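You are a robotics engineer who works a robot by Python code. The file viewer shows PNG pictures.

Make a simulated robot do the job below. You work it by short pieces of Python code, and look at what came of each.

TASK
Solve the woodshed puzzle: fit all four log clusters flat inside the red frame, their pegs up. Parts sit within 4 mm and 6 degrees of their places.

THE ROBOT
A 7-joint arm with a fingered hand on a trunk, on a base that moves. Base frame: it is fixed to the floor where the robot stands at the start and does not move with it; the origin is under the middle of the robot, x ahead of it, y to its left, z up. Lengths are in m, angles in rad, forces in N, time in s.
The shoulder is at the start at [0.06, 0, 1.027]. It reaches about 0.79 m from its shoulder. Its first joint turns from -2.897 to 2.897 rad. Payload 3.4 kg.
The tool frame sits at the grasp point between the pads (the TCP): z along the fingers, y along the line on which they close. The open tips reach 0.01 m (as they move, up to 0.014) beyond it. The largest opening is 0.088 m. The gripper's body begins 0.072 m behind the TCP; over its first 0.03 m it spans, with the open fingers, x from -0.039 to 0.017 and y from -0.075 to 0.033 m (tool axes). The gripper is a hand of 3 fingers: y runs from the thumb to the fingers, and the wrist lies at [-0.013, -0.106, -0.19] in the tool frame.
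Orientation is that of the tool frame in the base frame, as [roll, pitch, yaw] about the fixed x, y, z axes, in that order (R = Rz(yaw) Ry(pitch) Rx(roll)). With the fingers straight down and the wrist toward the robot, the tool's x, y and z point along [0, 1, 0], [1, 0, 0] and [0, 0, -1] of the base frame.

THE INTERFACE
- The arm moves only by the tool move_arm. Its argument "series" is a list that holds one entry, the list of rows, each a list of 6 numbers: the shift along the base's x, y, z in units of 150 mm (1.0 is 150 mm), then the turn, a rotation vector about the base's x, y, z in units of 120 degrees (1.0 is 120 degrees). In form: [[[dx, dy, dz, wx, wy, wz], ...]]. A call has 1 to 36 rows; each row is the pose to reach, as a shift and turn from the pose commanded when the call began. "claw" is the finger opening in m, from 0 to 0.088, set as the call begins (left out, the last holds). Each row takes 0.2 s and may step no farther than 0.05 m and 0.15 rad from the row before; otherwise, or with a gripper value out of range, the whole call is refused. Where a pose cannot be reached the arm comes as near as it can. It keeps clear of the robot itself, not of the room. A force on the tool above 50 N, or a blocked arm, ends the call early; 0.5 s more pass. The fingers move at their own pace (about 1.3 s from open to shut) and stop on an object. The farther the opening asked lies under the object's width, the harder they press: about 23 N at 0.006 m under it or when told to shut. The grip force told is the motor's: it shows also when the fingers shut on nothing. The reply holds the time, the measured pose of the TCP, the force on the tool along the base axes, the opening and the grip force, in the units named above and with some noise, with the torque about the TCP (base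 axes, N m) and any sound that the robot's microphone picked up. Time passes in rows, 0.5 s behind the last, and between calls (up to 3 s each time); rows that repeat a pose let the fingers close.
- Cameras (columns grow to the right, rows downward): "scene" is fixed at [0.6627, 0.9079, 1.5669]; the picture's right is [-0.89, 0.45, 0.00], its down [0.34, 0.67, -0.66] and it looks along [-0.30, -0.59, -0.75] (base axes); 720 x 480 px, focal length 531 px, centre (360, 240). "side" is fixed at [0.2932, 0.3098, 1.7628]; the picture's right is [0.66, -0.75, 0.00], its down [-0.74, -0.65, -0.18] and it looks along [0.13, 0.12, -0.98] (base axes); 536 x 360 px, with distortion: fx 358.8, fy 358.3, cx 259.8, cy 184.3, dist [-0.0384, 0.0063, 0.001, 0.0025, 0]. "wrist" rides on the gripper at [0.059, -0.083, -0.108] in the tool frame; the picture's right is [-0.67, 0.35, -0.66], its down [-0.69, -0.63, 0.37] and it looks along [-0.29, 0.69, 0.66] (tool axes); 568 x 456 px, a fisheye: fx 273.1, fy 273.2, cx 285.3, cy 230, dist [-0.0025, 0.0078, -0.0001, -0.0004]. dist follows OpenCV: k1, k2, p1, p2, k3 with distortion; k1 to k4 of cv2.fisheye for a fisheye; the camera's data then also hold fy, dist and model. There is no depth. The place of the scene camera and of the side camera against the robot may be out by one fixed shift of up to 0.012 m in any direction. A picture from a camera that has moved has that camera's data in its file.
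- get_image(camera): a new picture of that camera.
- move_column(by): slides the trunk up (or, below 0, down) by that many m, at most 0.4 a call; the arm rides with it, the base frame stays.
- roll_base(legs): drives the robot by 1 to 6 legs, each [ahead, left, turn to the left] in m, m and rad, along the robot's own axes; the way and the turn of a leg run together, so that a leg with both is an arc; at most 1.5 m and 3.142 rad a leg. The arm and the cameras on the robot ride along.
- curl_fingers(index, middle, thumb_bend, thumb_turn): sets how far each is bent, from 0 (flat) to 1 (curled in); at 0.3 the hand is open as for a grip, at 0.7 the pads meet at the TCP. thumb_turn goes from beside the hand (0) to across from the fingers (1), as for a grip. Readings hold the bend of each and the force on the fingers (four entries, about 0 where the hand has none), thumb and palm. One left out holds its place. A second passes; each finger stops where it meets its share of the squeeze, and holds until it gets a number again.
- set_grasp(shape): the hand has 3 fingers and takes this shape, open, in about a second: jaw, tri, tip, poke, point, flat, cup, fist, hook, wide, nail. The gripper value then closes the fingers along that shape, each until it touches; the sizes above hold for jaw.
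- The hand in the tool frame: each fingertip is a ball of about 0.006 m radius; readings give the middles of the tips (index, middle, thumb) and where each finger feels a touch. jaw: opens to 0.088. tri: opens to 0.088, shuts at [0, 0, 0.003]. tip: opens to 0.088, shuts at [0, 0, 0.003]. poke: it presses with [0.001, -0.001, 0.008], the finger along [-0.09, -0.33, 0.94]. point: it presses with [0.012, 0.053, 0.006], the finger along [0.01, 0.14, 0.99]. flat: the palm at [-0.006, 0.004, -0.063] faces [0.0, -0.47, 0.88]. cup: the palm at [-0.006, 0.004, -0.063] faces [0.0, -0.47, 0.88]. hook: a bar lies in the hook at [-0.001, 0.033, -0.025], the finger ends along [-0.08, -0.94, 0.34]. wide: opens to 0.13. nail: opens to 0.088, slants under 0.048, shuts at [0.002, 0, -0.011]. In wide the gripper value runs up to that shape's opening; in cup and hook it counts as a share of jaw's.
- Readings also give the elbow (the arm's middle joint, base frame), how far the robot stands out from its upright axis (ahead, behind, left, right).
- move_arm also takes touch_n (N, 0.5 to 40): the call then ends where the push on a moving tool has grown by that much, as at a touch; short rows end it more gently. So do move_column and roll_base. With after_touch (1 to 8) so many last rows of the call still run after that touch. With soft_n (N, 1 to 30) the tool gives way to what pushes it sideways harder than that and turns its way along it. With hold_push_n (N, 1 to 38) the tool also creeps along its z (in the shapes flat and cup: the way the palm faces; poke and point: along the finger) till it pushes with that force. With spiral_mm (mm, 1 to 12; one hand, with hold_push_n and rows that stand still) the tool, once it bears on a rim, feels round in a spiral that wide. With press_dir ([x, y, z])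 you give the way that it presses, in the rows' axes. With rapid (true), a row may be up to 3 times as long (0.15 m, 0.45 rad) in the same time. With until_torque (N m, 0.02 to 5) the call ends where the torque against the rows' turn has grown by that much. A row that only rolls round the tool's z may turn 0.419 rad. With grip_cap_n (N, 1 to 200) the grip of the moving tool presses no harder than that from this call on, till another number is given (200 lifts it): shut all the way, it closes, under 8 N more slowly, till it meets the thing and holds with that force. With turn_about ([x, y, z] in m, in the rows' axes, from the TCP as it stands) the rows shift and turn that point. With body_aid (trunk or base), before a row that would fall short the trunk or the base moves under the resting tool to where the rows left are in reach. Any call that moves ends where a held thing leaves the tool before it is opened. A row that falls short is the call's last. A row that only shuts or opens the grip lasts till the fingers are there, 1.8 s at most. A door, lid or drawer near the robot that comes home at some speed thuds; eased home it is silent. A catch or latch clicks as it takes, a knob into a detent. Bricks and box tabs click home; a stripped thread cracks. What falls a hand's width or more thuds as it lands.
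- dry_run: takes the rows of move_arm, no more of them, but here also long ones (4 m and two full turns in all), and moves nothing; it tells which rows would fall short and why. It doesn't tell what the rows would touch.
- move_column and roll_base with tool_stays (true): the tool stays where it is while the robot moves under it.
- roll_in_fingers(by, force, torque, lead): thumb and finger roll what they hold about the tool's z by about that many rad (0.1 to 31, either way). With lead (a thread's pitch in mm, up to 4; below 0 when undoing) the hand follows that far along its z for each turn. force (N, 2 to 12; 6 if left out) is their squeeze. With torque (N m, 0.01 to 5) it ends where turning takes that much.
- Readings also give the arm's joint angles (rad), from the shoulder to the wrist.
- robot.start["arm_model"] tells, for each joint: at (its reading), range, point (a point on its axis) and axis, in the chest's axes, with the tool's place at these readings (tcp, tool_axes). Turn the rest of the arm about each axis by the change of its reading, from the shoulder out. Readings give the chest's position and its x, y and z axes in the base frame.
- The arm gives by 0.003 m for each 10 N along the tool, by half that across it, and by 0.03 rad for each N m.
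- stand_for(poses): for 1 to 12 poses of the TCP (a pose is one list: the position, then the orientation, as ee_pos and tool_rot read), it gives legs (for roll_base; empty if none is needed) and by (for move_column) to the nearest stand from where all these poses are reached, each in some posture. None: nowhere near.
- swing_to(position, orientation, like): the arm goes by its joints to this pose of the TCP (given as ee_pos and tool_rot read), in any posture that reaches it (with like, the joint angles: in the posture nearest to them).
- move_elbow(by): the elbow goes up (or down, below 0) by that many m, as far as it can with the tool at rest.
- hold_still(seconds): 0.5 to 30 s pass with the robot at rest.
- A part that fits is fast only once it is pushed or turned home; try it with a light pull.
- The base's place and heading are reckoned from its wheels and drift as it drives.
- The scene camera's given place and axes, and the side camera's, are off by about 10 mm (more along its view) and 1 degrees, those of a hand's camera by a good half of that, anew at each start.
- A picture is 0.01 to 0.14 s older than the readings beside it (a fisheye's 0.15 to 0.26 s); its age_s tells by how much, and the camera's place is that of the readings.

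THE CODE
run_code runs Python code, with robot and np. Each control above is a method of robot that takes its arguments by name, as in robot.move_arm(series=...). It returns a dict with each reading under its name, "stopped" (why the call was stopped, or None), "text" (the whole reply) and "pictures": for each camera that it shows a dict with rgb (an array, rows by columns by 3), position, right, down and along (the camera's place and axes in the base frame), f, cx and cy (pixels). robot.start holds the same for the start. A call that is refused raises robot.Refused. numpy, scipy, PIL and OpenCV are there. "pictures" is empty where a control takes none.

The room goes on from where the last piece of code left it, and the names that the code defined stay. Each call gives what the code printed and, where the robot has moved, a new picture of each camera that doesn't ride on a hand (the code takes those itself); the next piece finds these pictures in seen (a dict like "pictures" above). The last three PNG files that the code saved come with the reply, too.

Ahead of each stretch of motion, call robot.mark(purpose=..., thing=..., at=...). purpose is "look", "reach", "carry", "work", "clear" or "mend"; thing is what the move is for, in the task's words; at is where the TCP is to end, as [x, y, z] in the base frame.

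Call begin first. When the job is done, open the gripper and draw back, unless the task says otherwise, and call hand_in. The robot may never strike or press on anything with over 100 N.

Request:
begin()

```text
The code runs in /workdir/runs/start0.
time_s: 0.0
ee_pos: [0.4497, 0.1247, 1.0567]
tool_rot: [3.142, 0.001, 1.571]
force: [-0.1, 0.6, -0.2]
torque: [0.02, 0.05, 0.02]
grip_width: 0.0877
gripper_force: 0.0
shape: jaw
bend: [0.3, 0.3, 0.3, 0.97]
finger forces: [0.0, 0.0, 0.1, 0.0, 0.0, 0.1]
fingertips: [[0.0053, 0.049, 0.0028], [-0.0087, 0.0504, 0.0029], [-0.0006, -0.05, 0.0013]]
joint angles: [-0.304, -0.154, 0.063, 1.969, -0.312, 0.738, 0.538]
elbow: [0.054, 0.0022, 1.2886]
trunk travel left (down, up): [-0.5, 0.09]
robot x, y, heading: [-0.0013, -0.0002, -0.004]
stands out: [0.512, 0.245, 0.277, 0.236]
chest position: [0.0002, 0.0002, 1.0271]
chest axes: [[1.0, 0.0, 0.0005], [0.0, 1.0, -0.0007], [-0.0005, 0.0007, 1.0]]
at 0 s; pictures: scene, side
```

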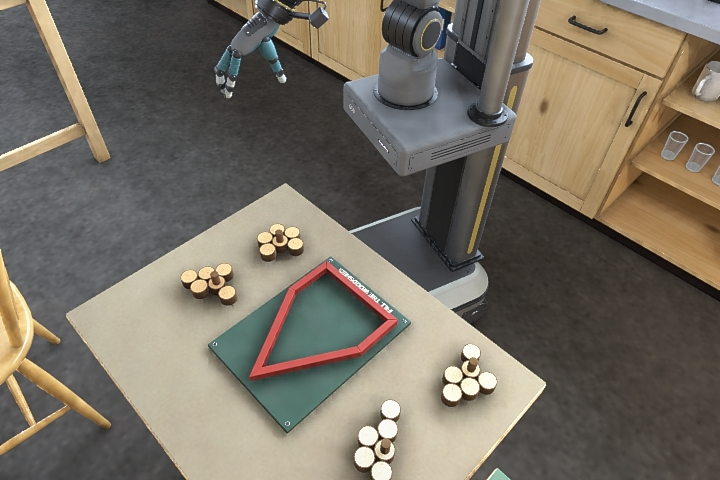

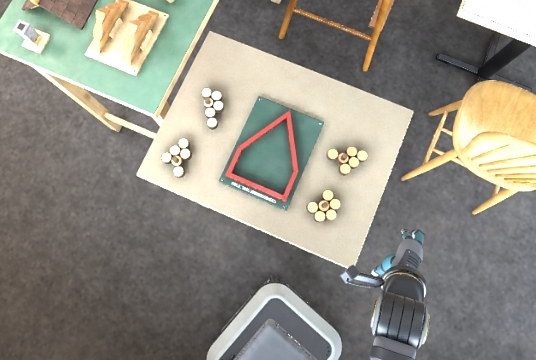

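```python
import numpy as np, cv2, json
from PIL import Image
print(robot.start.keys())
for k,v in robot.start.items():
    if k!='pictures': print(k, v)
for c,p in robot.start['pictures'].items():
    print(c, {k:v for k,v in p.items() if k!='rgb'}, p['rgb'].shape)
P0=robot.start['pictures']
im=Image.fromarray(P0['scene']['rgb']).crop((150,200,530,480)).resize((1520,1120),Image.LANCZOS); im.save('a.png')
im=Image.fromarray(P0['side']['rgb']).crop((140,70,400,240)).resize((1560,1020),Image.LANCZOS); im.save('b.png')
w=robot.get_image(camera='wrist')
print(w.keys())
print({k:v for k,v in w.items() if k!='pictures'})
```

```text
dict_keys(['stopped', 'text', 'time_s', 'ee_pos', 'tool_rot', 'force', 'torque', 'grip_width', 'gripper_force', 'shape', 'bend', 'finger forces', 'fingertips', 'joint angles', 'elbow', 'trunk travel left (down, up)', 'robot x, y, heading', 'stands out', 'chest position', 'chest axes', 'pictures', 'arm_model'])
stopped None
text time_s: 0.0
ee_pos: [0.4497, 0.1247, 1.0567]
tool_rot: [3.142, 0.001, 1.571]
force: [-0.1, 0.6, -0.2]
torque: [0.02, 0.05, 0.02]
grip_width: 0.0877
gripper_force: 0.0
shape: jaw
bend: [0.3, 0.3, 0.3, 0.97]
finger forces: [0.0, 0.0, 0.1, 0.0, 0.0, 0.1]
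fingertips: [[0.0053, 0.049, 0.0028], [-0.0087, 0.0504, 0.0029], [-0.0006, -0.05, 0.0013]]
joint angles: [-0.304, -0.154, 0.063, 1.969, -0.312, 0.738, 0.538]
elbow: [0.054, 0.0022, 1.2886]
trunk travel left (down, up): [-0.5, 0.09]
robot x, y, heading: [-0.0013, -0.0002, -0.004]
stands out: [0.512, 0.245, 0.277, 0.236]
chest position: [0.0002, 0.0002, 1.0271]
chest axes: [[1.0, 0.0, 0.0005], [0.0, 1.0, -0.0007], [-0.0005, 0.0007, 1.0]]
time_s 0.0
ee_pos [0.4497, 0.1247, 1.0567]
tool_rot [3.142, 0.001, 1.571]
force [-0.1, 0.6, -0.2]
torque [0.02, 0.05, 0.02]
grip_width 0.0877
gripper_force 0.0
shape jaw
bend [0.3, 0.3, 0.3, 0.97]
finger forces [0.0, 0.0, 0.1, 0.0, 0.0, 0.1]
fingertips [[0.0053, 0.049, 0.0028], [-0.0087, 0.0504, 0.0029], [-0.0006, -0.05, 0.0013]]
joint angles [-0.304, -0.154, 0.063, 1.969, -0.312, 0.738, 0.538]
elbow [0.054, 0.0022, 1.2886]
trunk travel left (down, up) [-0.5, 0.09]
robot x, y, heading [-0.0013, -0.0002, -0.004]
stands out [0.512, 0.245, 0.277, 0.236]
chest position [0.0002, 0.0002, 1.0271]
chest axes [[1.0, 0.0, 0.0005], [0.0, 1.0, -0.0007], [-0.0005, 0.0007, 1.0]]
arm_model {'at': [-0.30316, -0.15289, 0.06266, 1.96908, -0.31311, 0.73775, 0.53704], 'range': [[-2.86234, 2.86234], [-1.46608, 2.05949], [-2.56563, 2.56563], [0.03491, 2.56563], [-2.86234, 2.86234], [-2.00713, 2.00713], [-3.00197, 3.00197]], 'point': [[0.0605, -0.0006, -0.1532], [0.0606, -0.0007, 0.0003], [0.0492, -0.0043, 0.0775], [0.0544, -0.0006, 0.2629], [0.1523, 0.0369, 0.2719], [0.3438, 0.1096, 0.2205], [0.3859, 0.1096, 0.1645]], 'axis': [[-0.0005, 0.0007, -1.0], [-0.2986, 0.9544, 0.0008], [-0.1448, -0.0462, 0.9884], [-0.357, 0.9341, -0.0087], [0.9067, 0.3443, -0.2435], [-0.4088, 0.8594, -0.3071], [0.6013, 0.0005, -0.799]], 'slides': [False, False, False, False, False, False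, False], 'tcp': [0.4496, 0.1224, 0.0306], 'tool_axes': [[0.0, 1.0, 0.0007], [1.0, 0.0, -0.0006], [-0.0006, 0.0007, -1.0]]}
scene {'position': array([0.6627, 0.9079, 1.5669]), 'right': array([-0.8943,  0.4474,  0.    ]), 'down': array([ 0.3351,  0.6699, -0.6625]), 'along': array([-0.2964, -0.5925, -0.7491]), 'f': 531.0, 'cx': 360.0, 'cy': 240.0, 'age_s': 0.133} (480, 720, 3)
wrist {'position': array([0.3665, 0.1816, 1.1655]), 'right': array([ 0.3488, -0.6692,  0.6561]), 'down': array([-0.6288, -0.6863, -0.3656]), 'along': array([ 0.6949, -0.285 , -0.6601]), 'f': 273.1, 'cx': 285.3, 'cy': 230.0, 'fy': 273.2, 'dist': array([-0.0025,  0.0078, -0.0001, -0.0004]), 'model': 'fisheye', 'age_s': 0.175} (456, 568, 3)
side {'position': array([0.2932, 0.3098, 1.7628]), 'right': array([ 0.6574, -0.7536,  0.    ]), 'down': array([-0.7414, -0.6468, -0.1787]), 'along': array([ 0.1347,  0.1175, -0.9839]), 'f': 358.8, 'cx': 259.8, 'cy': 184.3, 'fy': 358.3, 'dist': array([-0.0384,  0.0063,  0.001 ,  0.0025,  0.    ]), 'model': 'radial', 'age_s': 0.119} (360, 536, 3)
dict_keys(['stopped', 'text', 'taken', 'pictures'])
{'stopped': None, 'text': 'taken', 'taken': ''}
at 0 s; pictures: a.png, b.png
```

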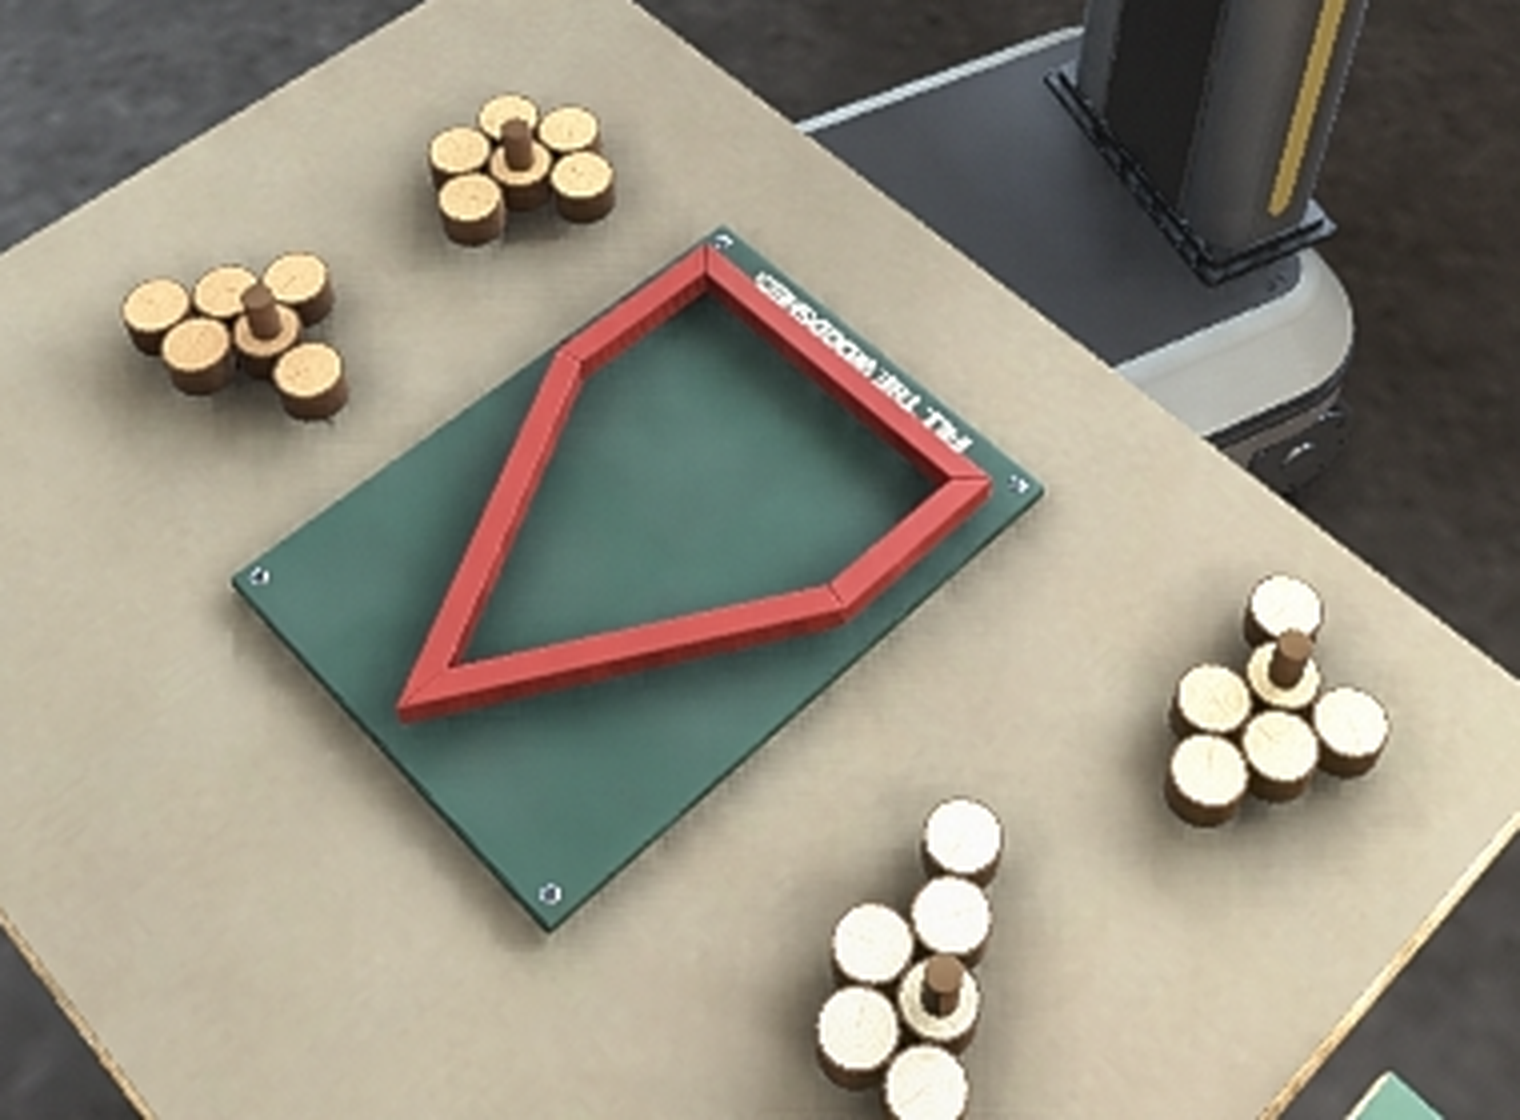

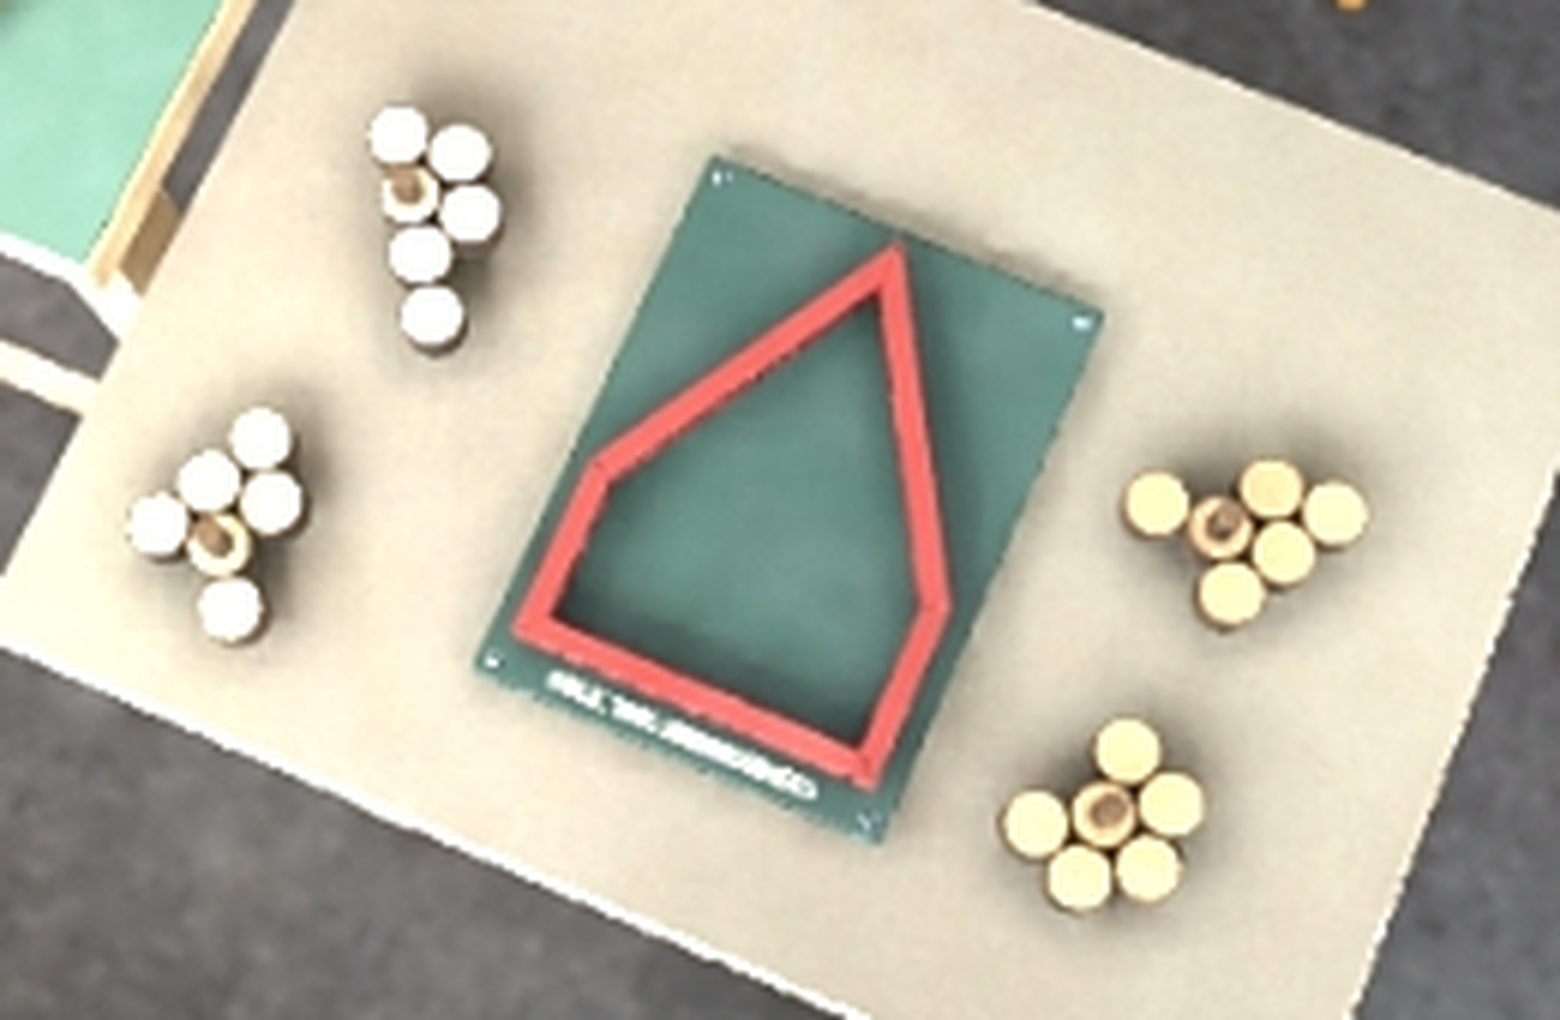

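```python
def grab(cam,n=8):
    ims=[];meta=None
    for i in range(n):
        p=robot.get_image(camera=cam)['pictures'][cam]
        ims.append(p['rgb'].astype(np.float32)); meta=p
    m=dict(meta); m['rgb']=np.mean(ims,0); m['std']=np.std(ims,0).mean()
    return m
S0={c:grab(c) for c in ['scene','side','wrist']}
for c in S0: print(c,S0[c]['std'])
def save(a,name,box=None,s=1):
    im=Image.fromarray(np.clip(a,0,255).astype(np.uint8))
    if box: im=im.crop(box)
    if s!=1: im=im.resize((int(im.width*s),int(im.height*s)),Image.BICUBIC)
    im.save(name)
save(S0['wrist']['rgb'],'a.png',s=2)
save(S0['scene']['rgb'],'b.png',s=2)
save(S0['side']['rgb'],'c.png',s=2.5)
```

```text
scene 0.69018275
side 0.77205086
wrist 2.1035428
at 0 s; pictures: a.png, b.png, c.png
```

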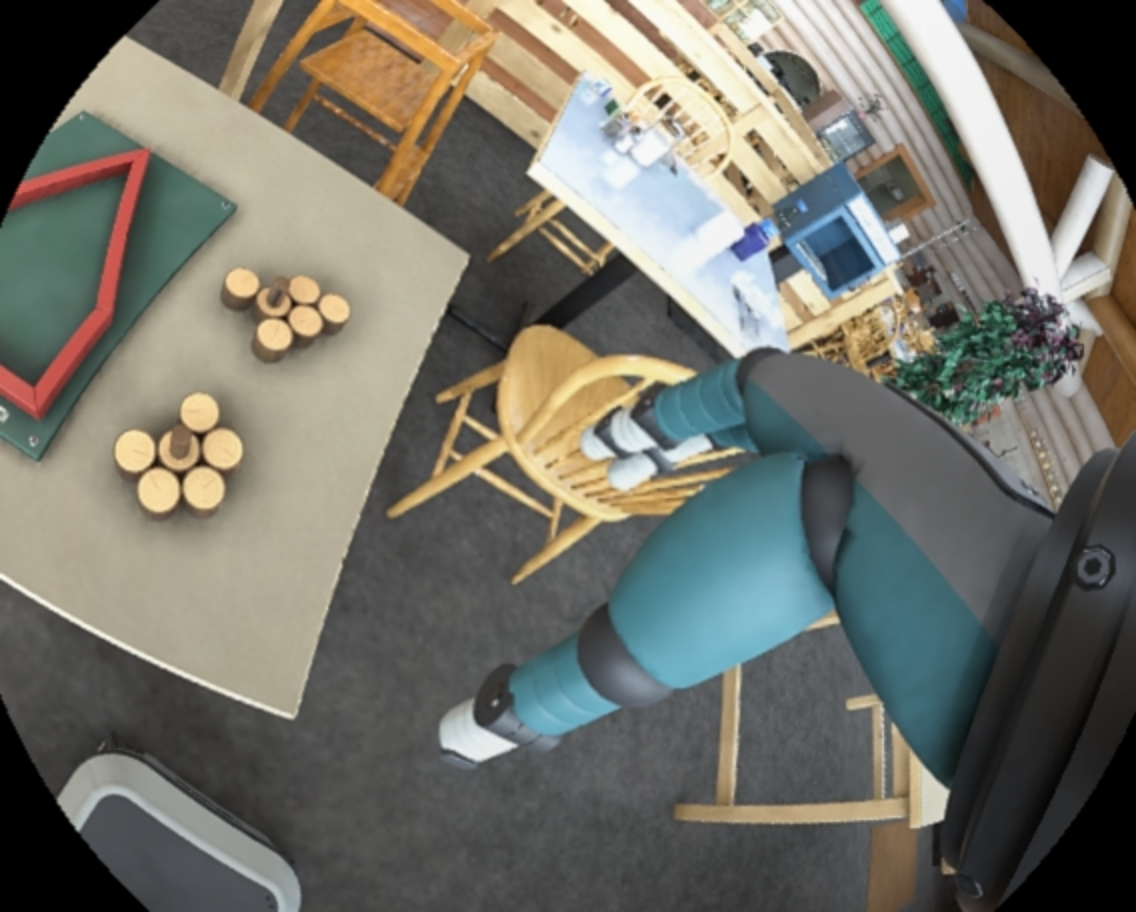

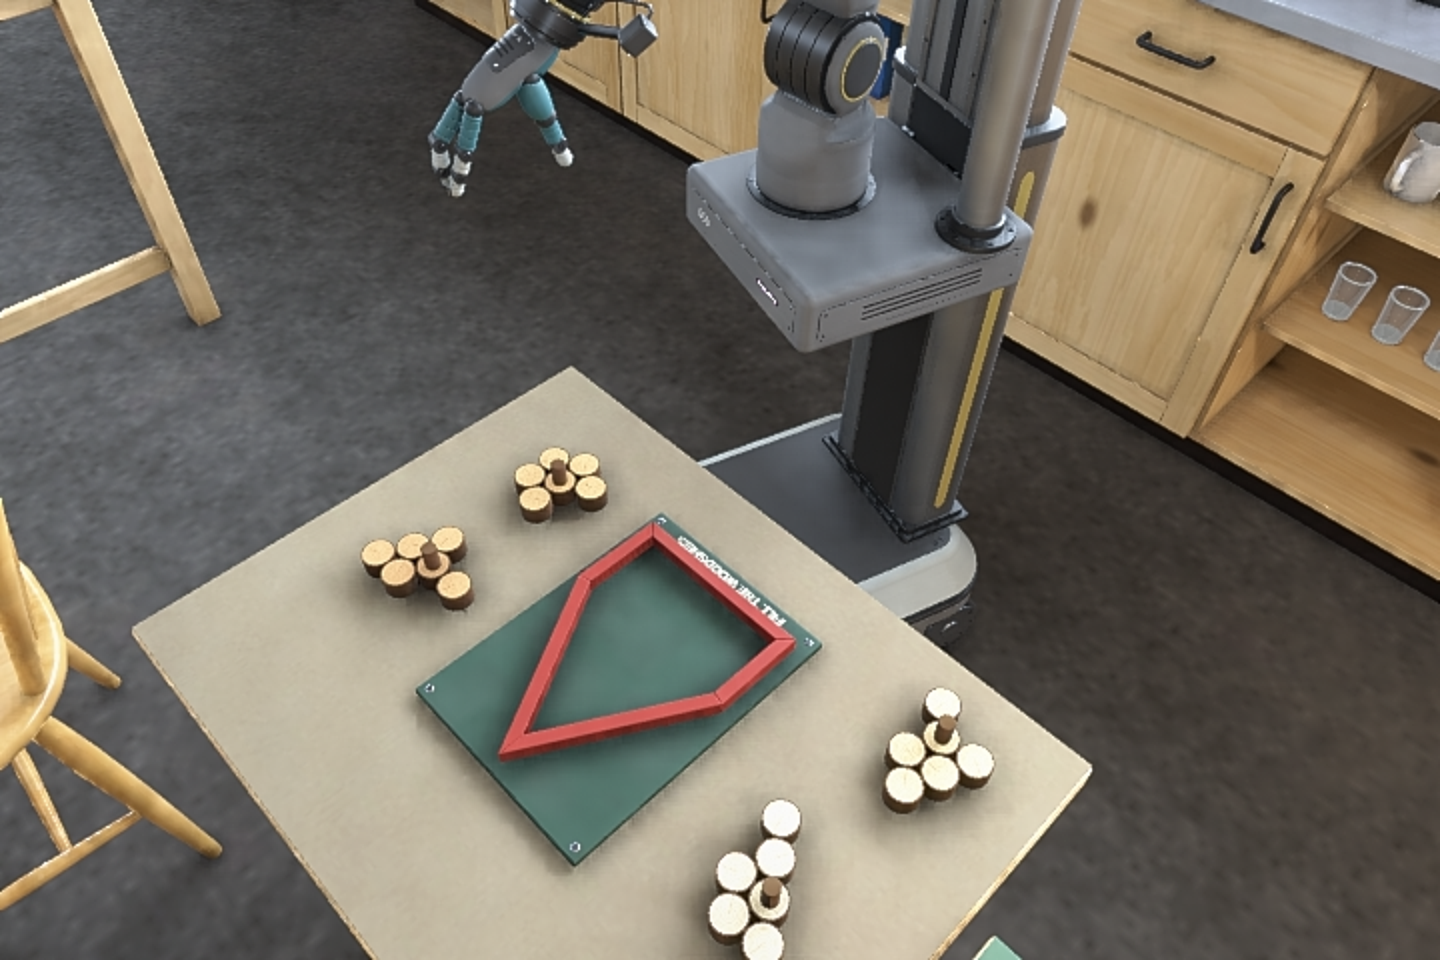

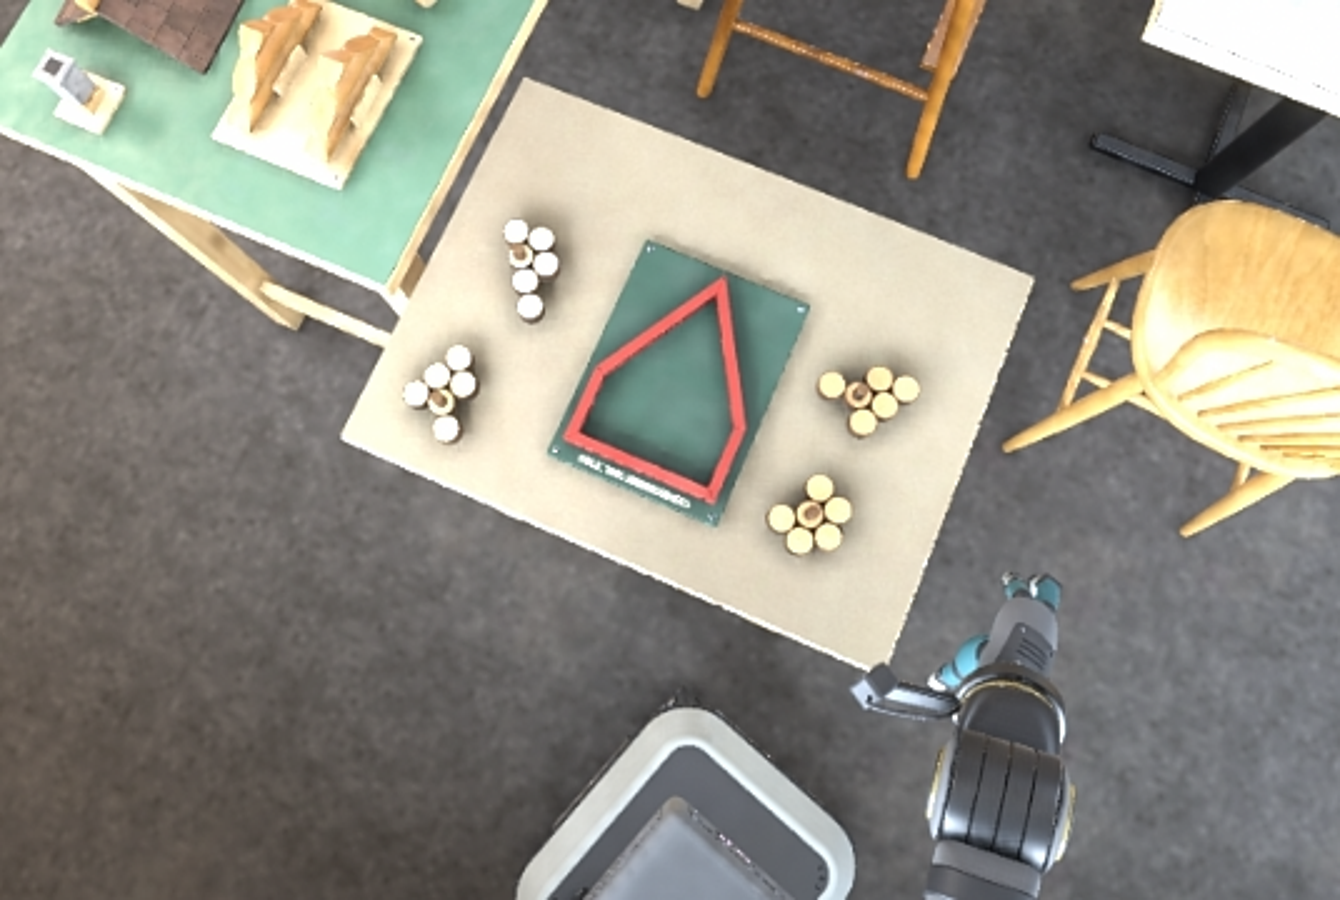

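```python
from scipy.spatial.transform import Rotation as Rot
from scipy.optimize import least_squares
from scipy import ndimage as ndi
class Cam:
    def __init__(s,m):
        s.p=np.array(m['position'],float); R=np.array([m['right'],m['down'],m['along']],float)
        U,_,Vt=np.linalg.svd(R); s.R=U@Vt
        s.fx=m['f']; s.fy=m.get('fy',m['f']); s.cx=m['cx']; s.cy=m['cy']; s.model=m.get('model'); s.d=m.get('dist')
    def copy(s):
        import copy; return copy.deepcopy(s)
    def adj(s,dp,dr):  # dr in the camera's axes, dp in the base
        c=s.copy(); c.p=s.p+dp; c.R=Rot.from_rotvec(dr).as_matrix()@s.R; return c
    def proj(s,X):
        X=np.atleast_2d(X); Y=(X-s.p)@s.R.T
        if s.model=='fisheye':
            r=np.hypot(Y[:,0],Y[:,1]); th=np.arctan2(r,Y[:,2]); k=s.d
            td=th*(1+k[0]*th**2+k[1]*th**4+k[2]*th**6+k[3]*th**8); x=Y[:,0]/np.maximum(r,1e-12)*td; y=Y[:,1]/np.maximum(r,1e-12)*td
        else:
            x=Y[:,0]/Y[:,2]; y=Y[:,1]/Y[:,2]
            if s.d is not None:
                k1,k2,p1,p2,k3=s.d; r2=x*x+y*y; f=1+k1*r2+k2*r2**2+k3*r2**3
                x,y=x*f+2*p1*x*y+p2*(r2+2*x*x), y*f+p1*(r2+2*y*y)+2*p2*x*y
        return np.stack([x*s.fx+s.cx,y*s.fy+s.cy],1)
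    def ray(s,uv):
        uv=np.atleast_2d(np.array(uv,float)); x=(uv[:,0]-s.cx)/s.fx; y=(uv[:,1]-s.cy)/s.fy
        if s.model=='fisheye':
            td=np.hypot(x,y); th=td.copy(); k=s.d
            for i in range(15): th=td/(1+k[0]*th**2+k[1]*th**4+k[2]*th**6+k[3]*th**8)
            Y=np.stack([x/np.maximum(td,1e-12)*np.sin(th),y/np.maximum(td,1e-12)*np.sin(th),np.cos(th)],1)
        else:
            if s.d is not None:
                k1,k2,p1,p2,k3=s.d; x0,y0=x.copy(),y.copy()
                for i in range(15):
                    r2=x*x+y*y; f=1+k1*r2+k2*r2**2+k3*r2**3
                    x,y=(x0-2*p1*x*y-p2*(r2+2*x*x))/f,(y0-p1*(r2+2*y*y)-2*p2*x*y)/f
            Y=np.stack([x,y,np.ones_like(x)],1); Y/=np.linalg.norm(Y,axis=1)[:,None]
        return Y@s.R
    def onz(s,uv,z):
        d=s.ray(uv); t=(z-s.p[2])/d[:,2]; return s.p+d*t[:,None]
def tri(cams,uvs):
    A=np.zeros((3,3));b=np.zeros(3)
    for c,uv in zip(cams,uvs):
        d=c.ray(uv)[0]; M=np.eye(3)-np.outer(d,d); A+=M;b+=M@c.p
    X=np.linalg.solve(A,b)
    return X,[np.round((c.proj(X)[0]-uv),1) for c,uv in zip(cams,uvs)]
C0={c:Cam(S0[c]) for c in S0}
sc=lambda x,y:np.array([150+x/4-0.5,200+y/4-0.5]); sd=lambda x,y:np.array([140+x/6-.5,70+y/6-.5]); wr=lambda x,y:np.array([x/2-.5,y/2-.5])
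pts={'apex':(sc(399,708),sd(901,240),wr(148,151)),
'br':(sc(707,245),sd(874,788),wr(40,417)),
'bl':(sc(992,481),sd(513,629),None),
'A1':(sc(470,199),sd(1128,748),wr(199,411)),
'A2':(sc(458,150),sd(1172,803),wr(223,449)),
'A3':(sc(508,115),sd(1148,868),wr(204,488)),
'A4':(sc(569,129),sd(1079,877),wr(158,491)),
'A5':(sc(582,175),sd(1035,822),wr(134,450)),
'Apeg':(sc(515,130),sd(1108,806),wr(183,433)),
'B1':(sc(310,369),sd(1157,503),wr(240,282)),
'B2':(sc(156,303),sd(1335,513),wr(335,308)),
'C1':(sc(962,835),sd(433,316),None),
'D1':(sc(1284,605),sd(231,608),None),
'Dpeg':(sc(1295,645),sd(212,535),None),
'tab1':(np.array([286,183.5]),np.array([889/2.5,675/2.5]),wr(295,717)),
'tab2':(np.array([66,315]),np.array([1034/2.5,278/2.5]),wr(470,258)),
'tab3':(np.array([546,383]),np.array([341/2.5,437/2.5]),None),
}
for k,v in pts.items():
    cs=[C0[c] for c,u in zip(['scene','side','wrist'],v) if u is not None]; us=[u for u in v if u is not None]
    X,e=tri(cs,us); X2,_=tri(cs[:2],us[:2]); print(k,X.round(4),X2.round(4),e)
```

```text
apex [0.6326 0.5004 0.8268] [0.6393 0.4962 0.8248] [array([8.2, 0.2]), array([-1. , -0.2]), array([ 8., -1.])]
br [0.4336 0.3433 0.8262] [0.4389 0.3392 0.8208] [array([ 7.3, -1. ]), array([ 0.1, -0.7]), array([ 8.7, -2.3])]
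bl [0.3862 0.5071 0.8225] [0.3862 0.5071 0.8225] [array([3.6, 0.2]), array([ 2.1, -0.7])]
A1 [0.5201 0.2726 0.8253] [0.5261 0.2664 0.8219] [array([7.6, 0.5]), array([-0.7, -1. ]), array([10.2, -1.5])]
A2 [0.5144 0.2422 0.8248] [0.5203 0.236  0.8223] [array([7.7, 0.8]), array([-0.4, -1.1]), array([10.4, -1.8])]
A3 [0.4855 0.2323 0.8263] [0.4912 0.2258 0.8225] [array([7.7, 0.5]), array([-0.4, -1.2]), array([10.6, -1.9])]
A4 [0.4624 0.2522 0.8262] [0.4683 0.246  0.8214] [array([ 7.8, -0.1]), array([-0.3, -1.1]), array([10.6, -2.3])]
A5 [0.4681 0.282  0.8273] [0.474  0.2761 0.822 ] [array([ 7.7, -0.3]), array([-0.3, -1.1]), array([10.2, -2. ])]
Apeg [0.4912 0.2629 0.8488] [0.4963 0.2574 0.8454] [array([7.8, 0.4]), array([ 0.2, -1.3]), array([ 9.7, -1.5])]
B1 [0.6149 0.3341 0.8262] [0.6211 0.3277 0.8233] [array([8., 1.]), array([-1. , -1.2]), array([ 9.3, -0.5])]
B2 [0.6657 0.2705 0.8249] [0.6707 0.2641 0.8243] [array([7.6, 2.1]), array([-0.6, -1.3]), array([ 8.4, -0.2])]
C1 [0.4709 0.6346 0.8211] [0.4709 0.6346 0.8211] [array([3.7, 0.2]), array([ 1.9, -0.5])]
D1 [0.3103 0.6088 0.8215] [0.3103 0.6088 0.8215] [array([4.2, 0.1]), array([ 2.4, -0.5])]
Dpeg [0.3271 0.6324 0.8418] [0.3271 0.6324 0.8418] [array([3.3, 0.1]), array([ 1.8, -0.4])]
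tab1 [0.4171 0.092  0.7977] [0.4225 0.0816 0.792 ] [array([5.8, 0.6]), array([-2.3, -1.5]), array([12.4, -1.8])]
tab2 [0.8769 0.2394 0.7987] [0.8814 0.2319 0.7976] [array([7.1, 2.7]), array([-0.8, -1.9]), array([5.8, 0.8])]
tab3 [0.2251 0.6978 0.7944] [0.2251 0.6978 0.7944] [array([3.6, 0. ]), array([ 2. , -0.3])]
at 0 s; pictures: none, as the robot has not moved
```

```python
sidepx={'A':[(1103,814),(1128,748),(1172,803),(1148,868),(1079,877),(1035,822)],
'B':[(1220,527),(1157,503),(1272,489),(1335,513),(1284,553),(1231,593)],
'C':[(410,194),(398,134),(460,153),(470,212),(420,254),(433,316)],
'D':[(219,543),(231,608),(158,523),(209,480),(272,502),(261,437)]}
zt=0.822
lat={};pose0={}
def hexxy(q): q=np.array(q,float); return np.stack([q[...,0]+q[...,1]/2,q[...,1]*np.sqrt(3)/2],-1)
for k,v in sidepx.items():
    X=C0['side'].onz([sd(*u) for u in v],zt)[:,:2]
    d=X[1]-X[0]; a=np.arctan2(d[1],d[0])
    best=None
    Rm=np.array([[np.cos(a),np.sin(a)],[-np.sin(a),np.cos(a)]])
    L=(X-X[0])@Rm.T/0.0315
    r=np.round(L[:,1]/(np.sqrt(3)/2)); q=np.round(L[:,0]-r/2)
    lat[k]=np.stack([q,r],1).astype(int)
    H=hexxy(lat[k]); z=H[:,0]+1j*H[:,1]; w=X[:,0]+1j*X[:,1]
    sol=np.linalg.lstsq(np.stack([z,np.ones(6)],1),w,rcond=None)[0]
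    pose0[k]=(sol[1].real,sol[1].imag,np.angle(sol[0]))
    print(k,lat[k].tolist(),'pitch',abs(sol[0]),'ang',np.degrees(np.angle(sol[0])),'peg',sol[1],np.abs(z*sol[0]+sol[1]-w).max())
fo=C0['side'].onz([sd(*u) for u in [(513,629),(874,788),(951,606),(901,240),(591,460)]],0.823)
fi=C0['side'].onz([sd(*u) for u in [(551,613),(860,750),(918,600),(878,292),(611,484)]],0.823)
print(fo,fi); print(np.linalg.norm(fi-np.roll(fi,-1,0),axis=1),np.linalg.norm(fo-np.roll(fo,-1,0),axis=1))
# frame cells : u along the base (left to right as seen from the robot), v toward the apex
cells=[]
for r,n in enumerate([5,4,5,4,3,2,1]):
    for i in range(n):
        x=i-(n-1)/2; cells.append((int(round(x-r/2)),r))
cs=set(cells); print(cells)
def rot(q,n):
    q=np.array(q)
    for i in range(n%6): q=np.stack([-q[:,1],q[:,0]+q[:,1]],1)
    return q
pl={k:[(n,c,frozenset(map(tuple,rot(lat[k],n)+c))) for n in range(6) for c in cells if set(map(tuple,rot(lat[k],n)+c))<=cs] for k in lat}
sols=[]
def rec(ks,used,acc):
    if not ks: sols.append(acc);return
    for n,c,s in pl[ks[0]]:
        if not s&used: rec(ks[1:],used|s,acc+[(ks[0],n,c)])
rec(list('ABCD'),frozenset(),[])
print(sols)
```

```text
A [[0, 0], [1, 0], [1, -1], [0, -1], [-1, 0], [-1, 1]] pitch 0.03072322677361115 ang 18.87672452419279 peg (0.4904888547079021+0.2593124676259253j) 0.0006139991033617514
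B [[0, 0], [1, 0], [0, -1], [-1, -1], [-1, 0], [-1, 1]] pitch 0.030439721356519768 ang 108.4634941678248 peg (0.6253298055009799+0.3015657591457812j) 0.0003491628174297801
C [[0, 0], [1, 0], [1, -1], [0, -1], [-1, 0], [-2, 0]] pitch 0.030543732452774263 ang 52.830512384498846 peg (0.5030598506901865+0.6861353635859512j) 0.0006264987466218458
D [[0, 0], [1, 0], [0, -1], [-1, 0], [-1, 1], [-2, 1]] pitch 0.03036456131884167 ang -127.4392714556265 peg (0.32322570679087215+0.6368219094176539j) 0.0007027226687266228
[[0.38104053 0.51013752 0.823     ]
 [0.43238563 0.34238344 0.823     ]
 [0.51753642 0.36963183 0.823     ]
 [0.6353041  0.49851079 0.823     ]
 [0.46236872 0.53604184 0.823     ]] [[0.39764202 0.50222264 0.823     ]
 [0.44122144 0.35800163 0.823     ]
 [0.50994422 0.38251119 0.823     ]
 [0.60895825 0.49007232 0.823     ]
 [0.45990297 0.52170762 0.823     ]]
[0.15066143 0.07296258 0.14619567 0.15237542 0.06523872] [0.17543588 0.08940431 0.1745824  0.17696109 0.08535401]
[(-2, 0), (-1, 0), (0, 0), (1, 0), (2, 0), (-2, 1), (-1, 1), (0, 1), (1, 1), (-3, 2), (-2, 2), (-1, 2), (0, 2), (1, 2), (-3, 3), (-2, 3), (-1, 3), (0, 3), (-3, 4), (-2, 4), (-1, 4), (-3, 5), (-2, 5), (-3, 6)]
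[[('A', 2, (-2, 1)), ('B', 2, (0, 1)), ('C', 1, (-3, 5)), ('D', 3, (-1, 3))]]
at 0 s; pictures: none, as the robot has not moved
```

```python
save(S0['wrist']['rgb'],'a.png',(40,120,190,270),8)
save(S0['scene']['rgb'],'b.png',(330,330,510,480),8)
a=Image.fromarray(S0['scene']['rgb'].astype(np.uint8)).crop((200,0,340,110)).resize((980,770),Image.BICUBIC)
b=Image.fromarray(S0['side']['rgb'].astype(np.uint8)).crop((335,215,445,325)).resize((770,770),Image.BICUBIC)
c=Image.new('RGB',(1750,770)); c.paste(a,(0,0)); c.paste(b,(980,0)); c.save('c.png')
def Rt(r): return Rot.from_euler('xyz',r['tool_rot']).as_matrix()
st=robot.start
tips=np.array(st['ee_pos'])+np.array(st['fingertips'])@Rt(st).T
print(tips)
print((C0['scene'].proj(tips)+.5-[200,0])*7,(C0['side'].proj(tips)+.5-[335,215])*7+[980,0],(C0['wrist'].proj(tips)+.5)*2)
```

```text
[[0.49869778 0.13000716 1.05387474]
 [0.50010059 0.11600735 1.05378817]
 [0.3996996  0.12408854 1.05542097]]
[[286.11855776 701.19398471]
 [262.50567309 673.36250314]
 [659.74840413 581.54581179]] [[1419.51659848  110.59187102]
 [1461.84160146  139.63709625]
 [1221.10459318  397.19610997]] [[593.99372342 440.09128241]
 [622.1539621  466.44443877]
 [473.23775034 722.27417901]]
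at 0 s; pictures: a.png, b.png, c.png
```

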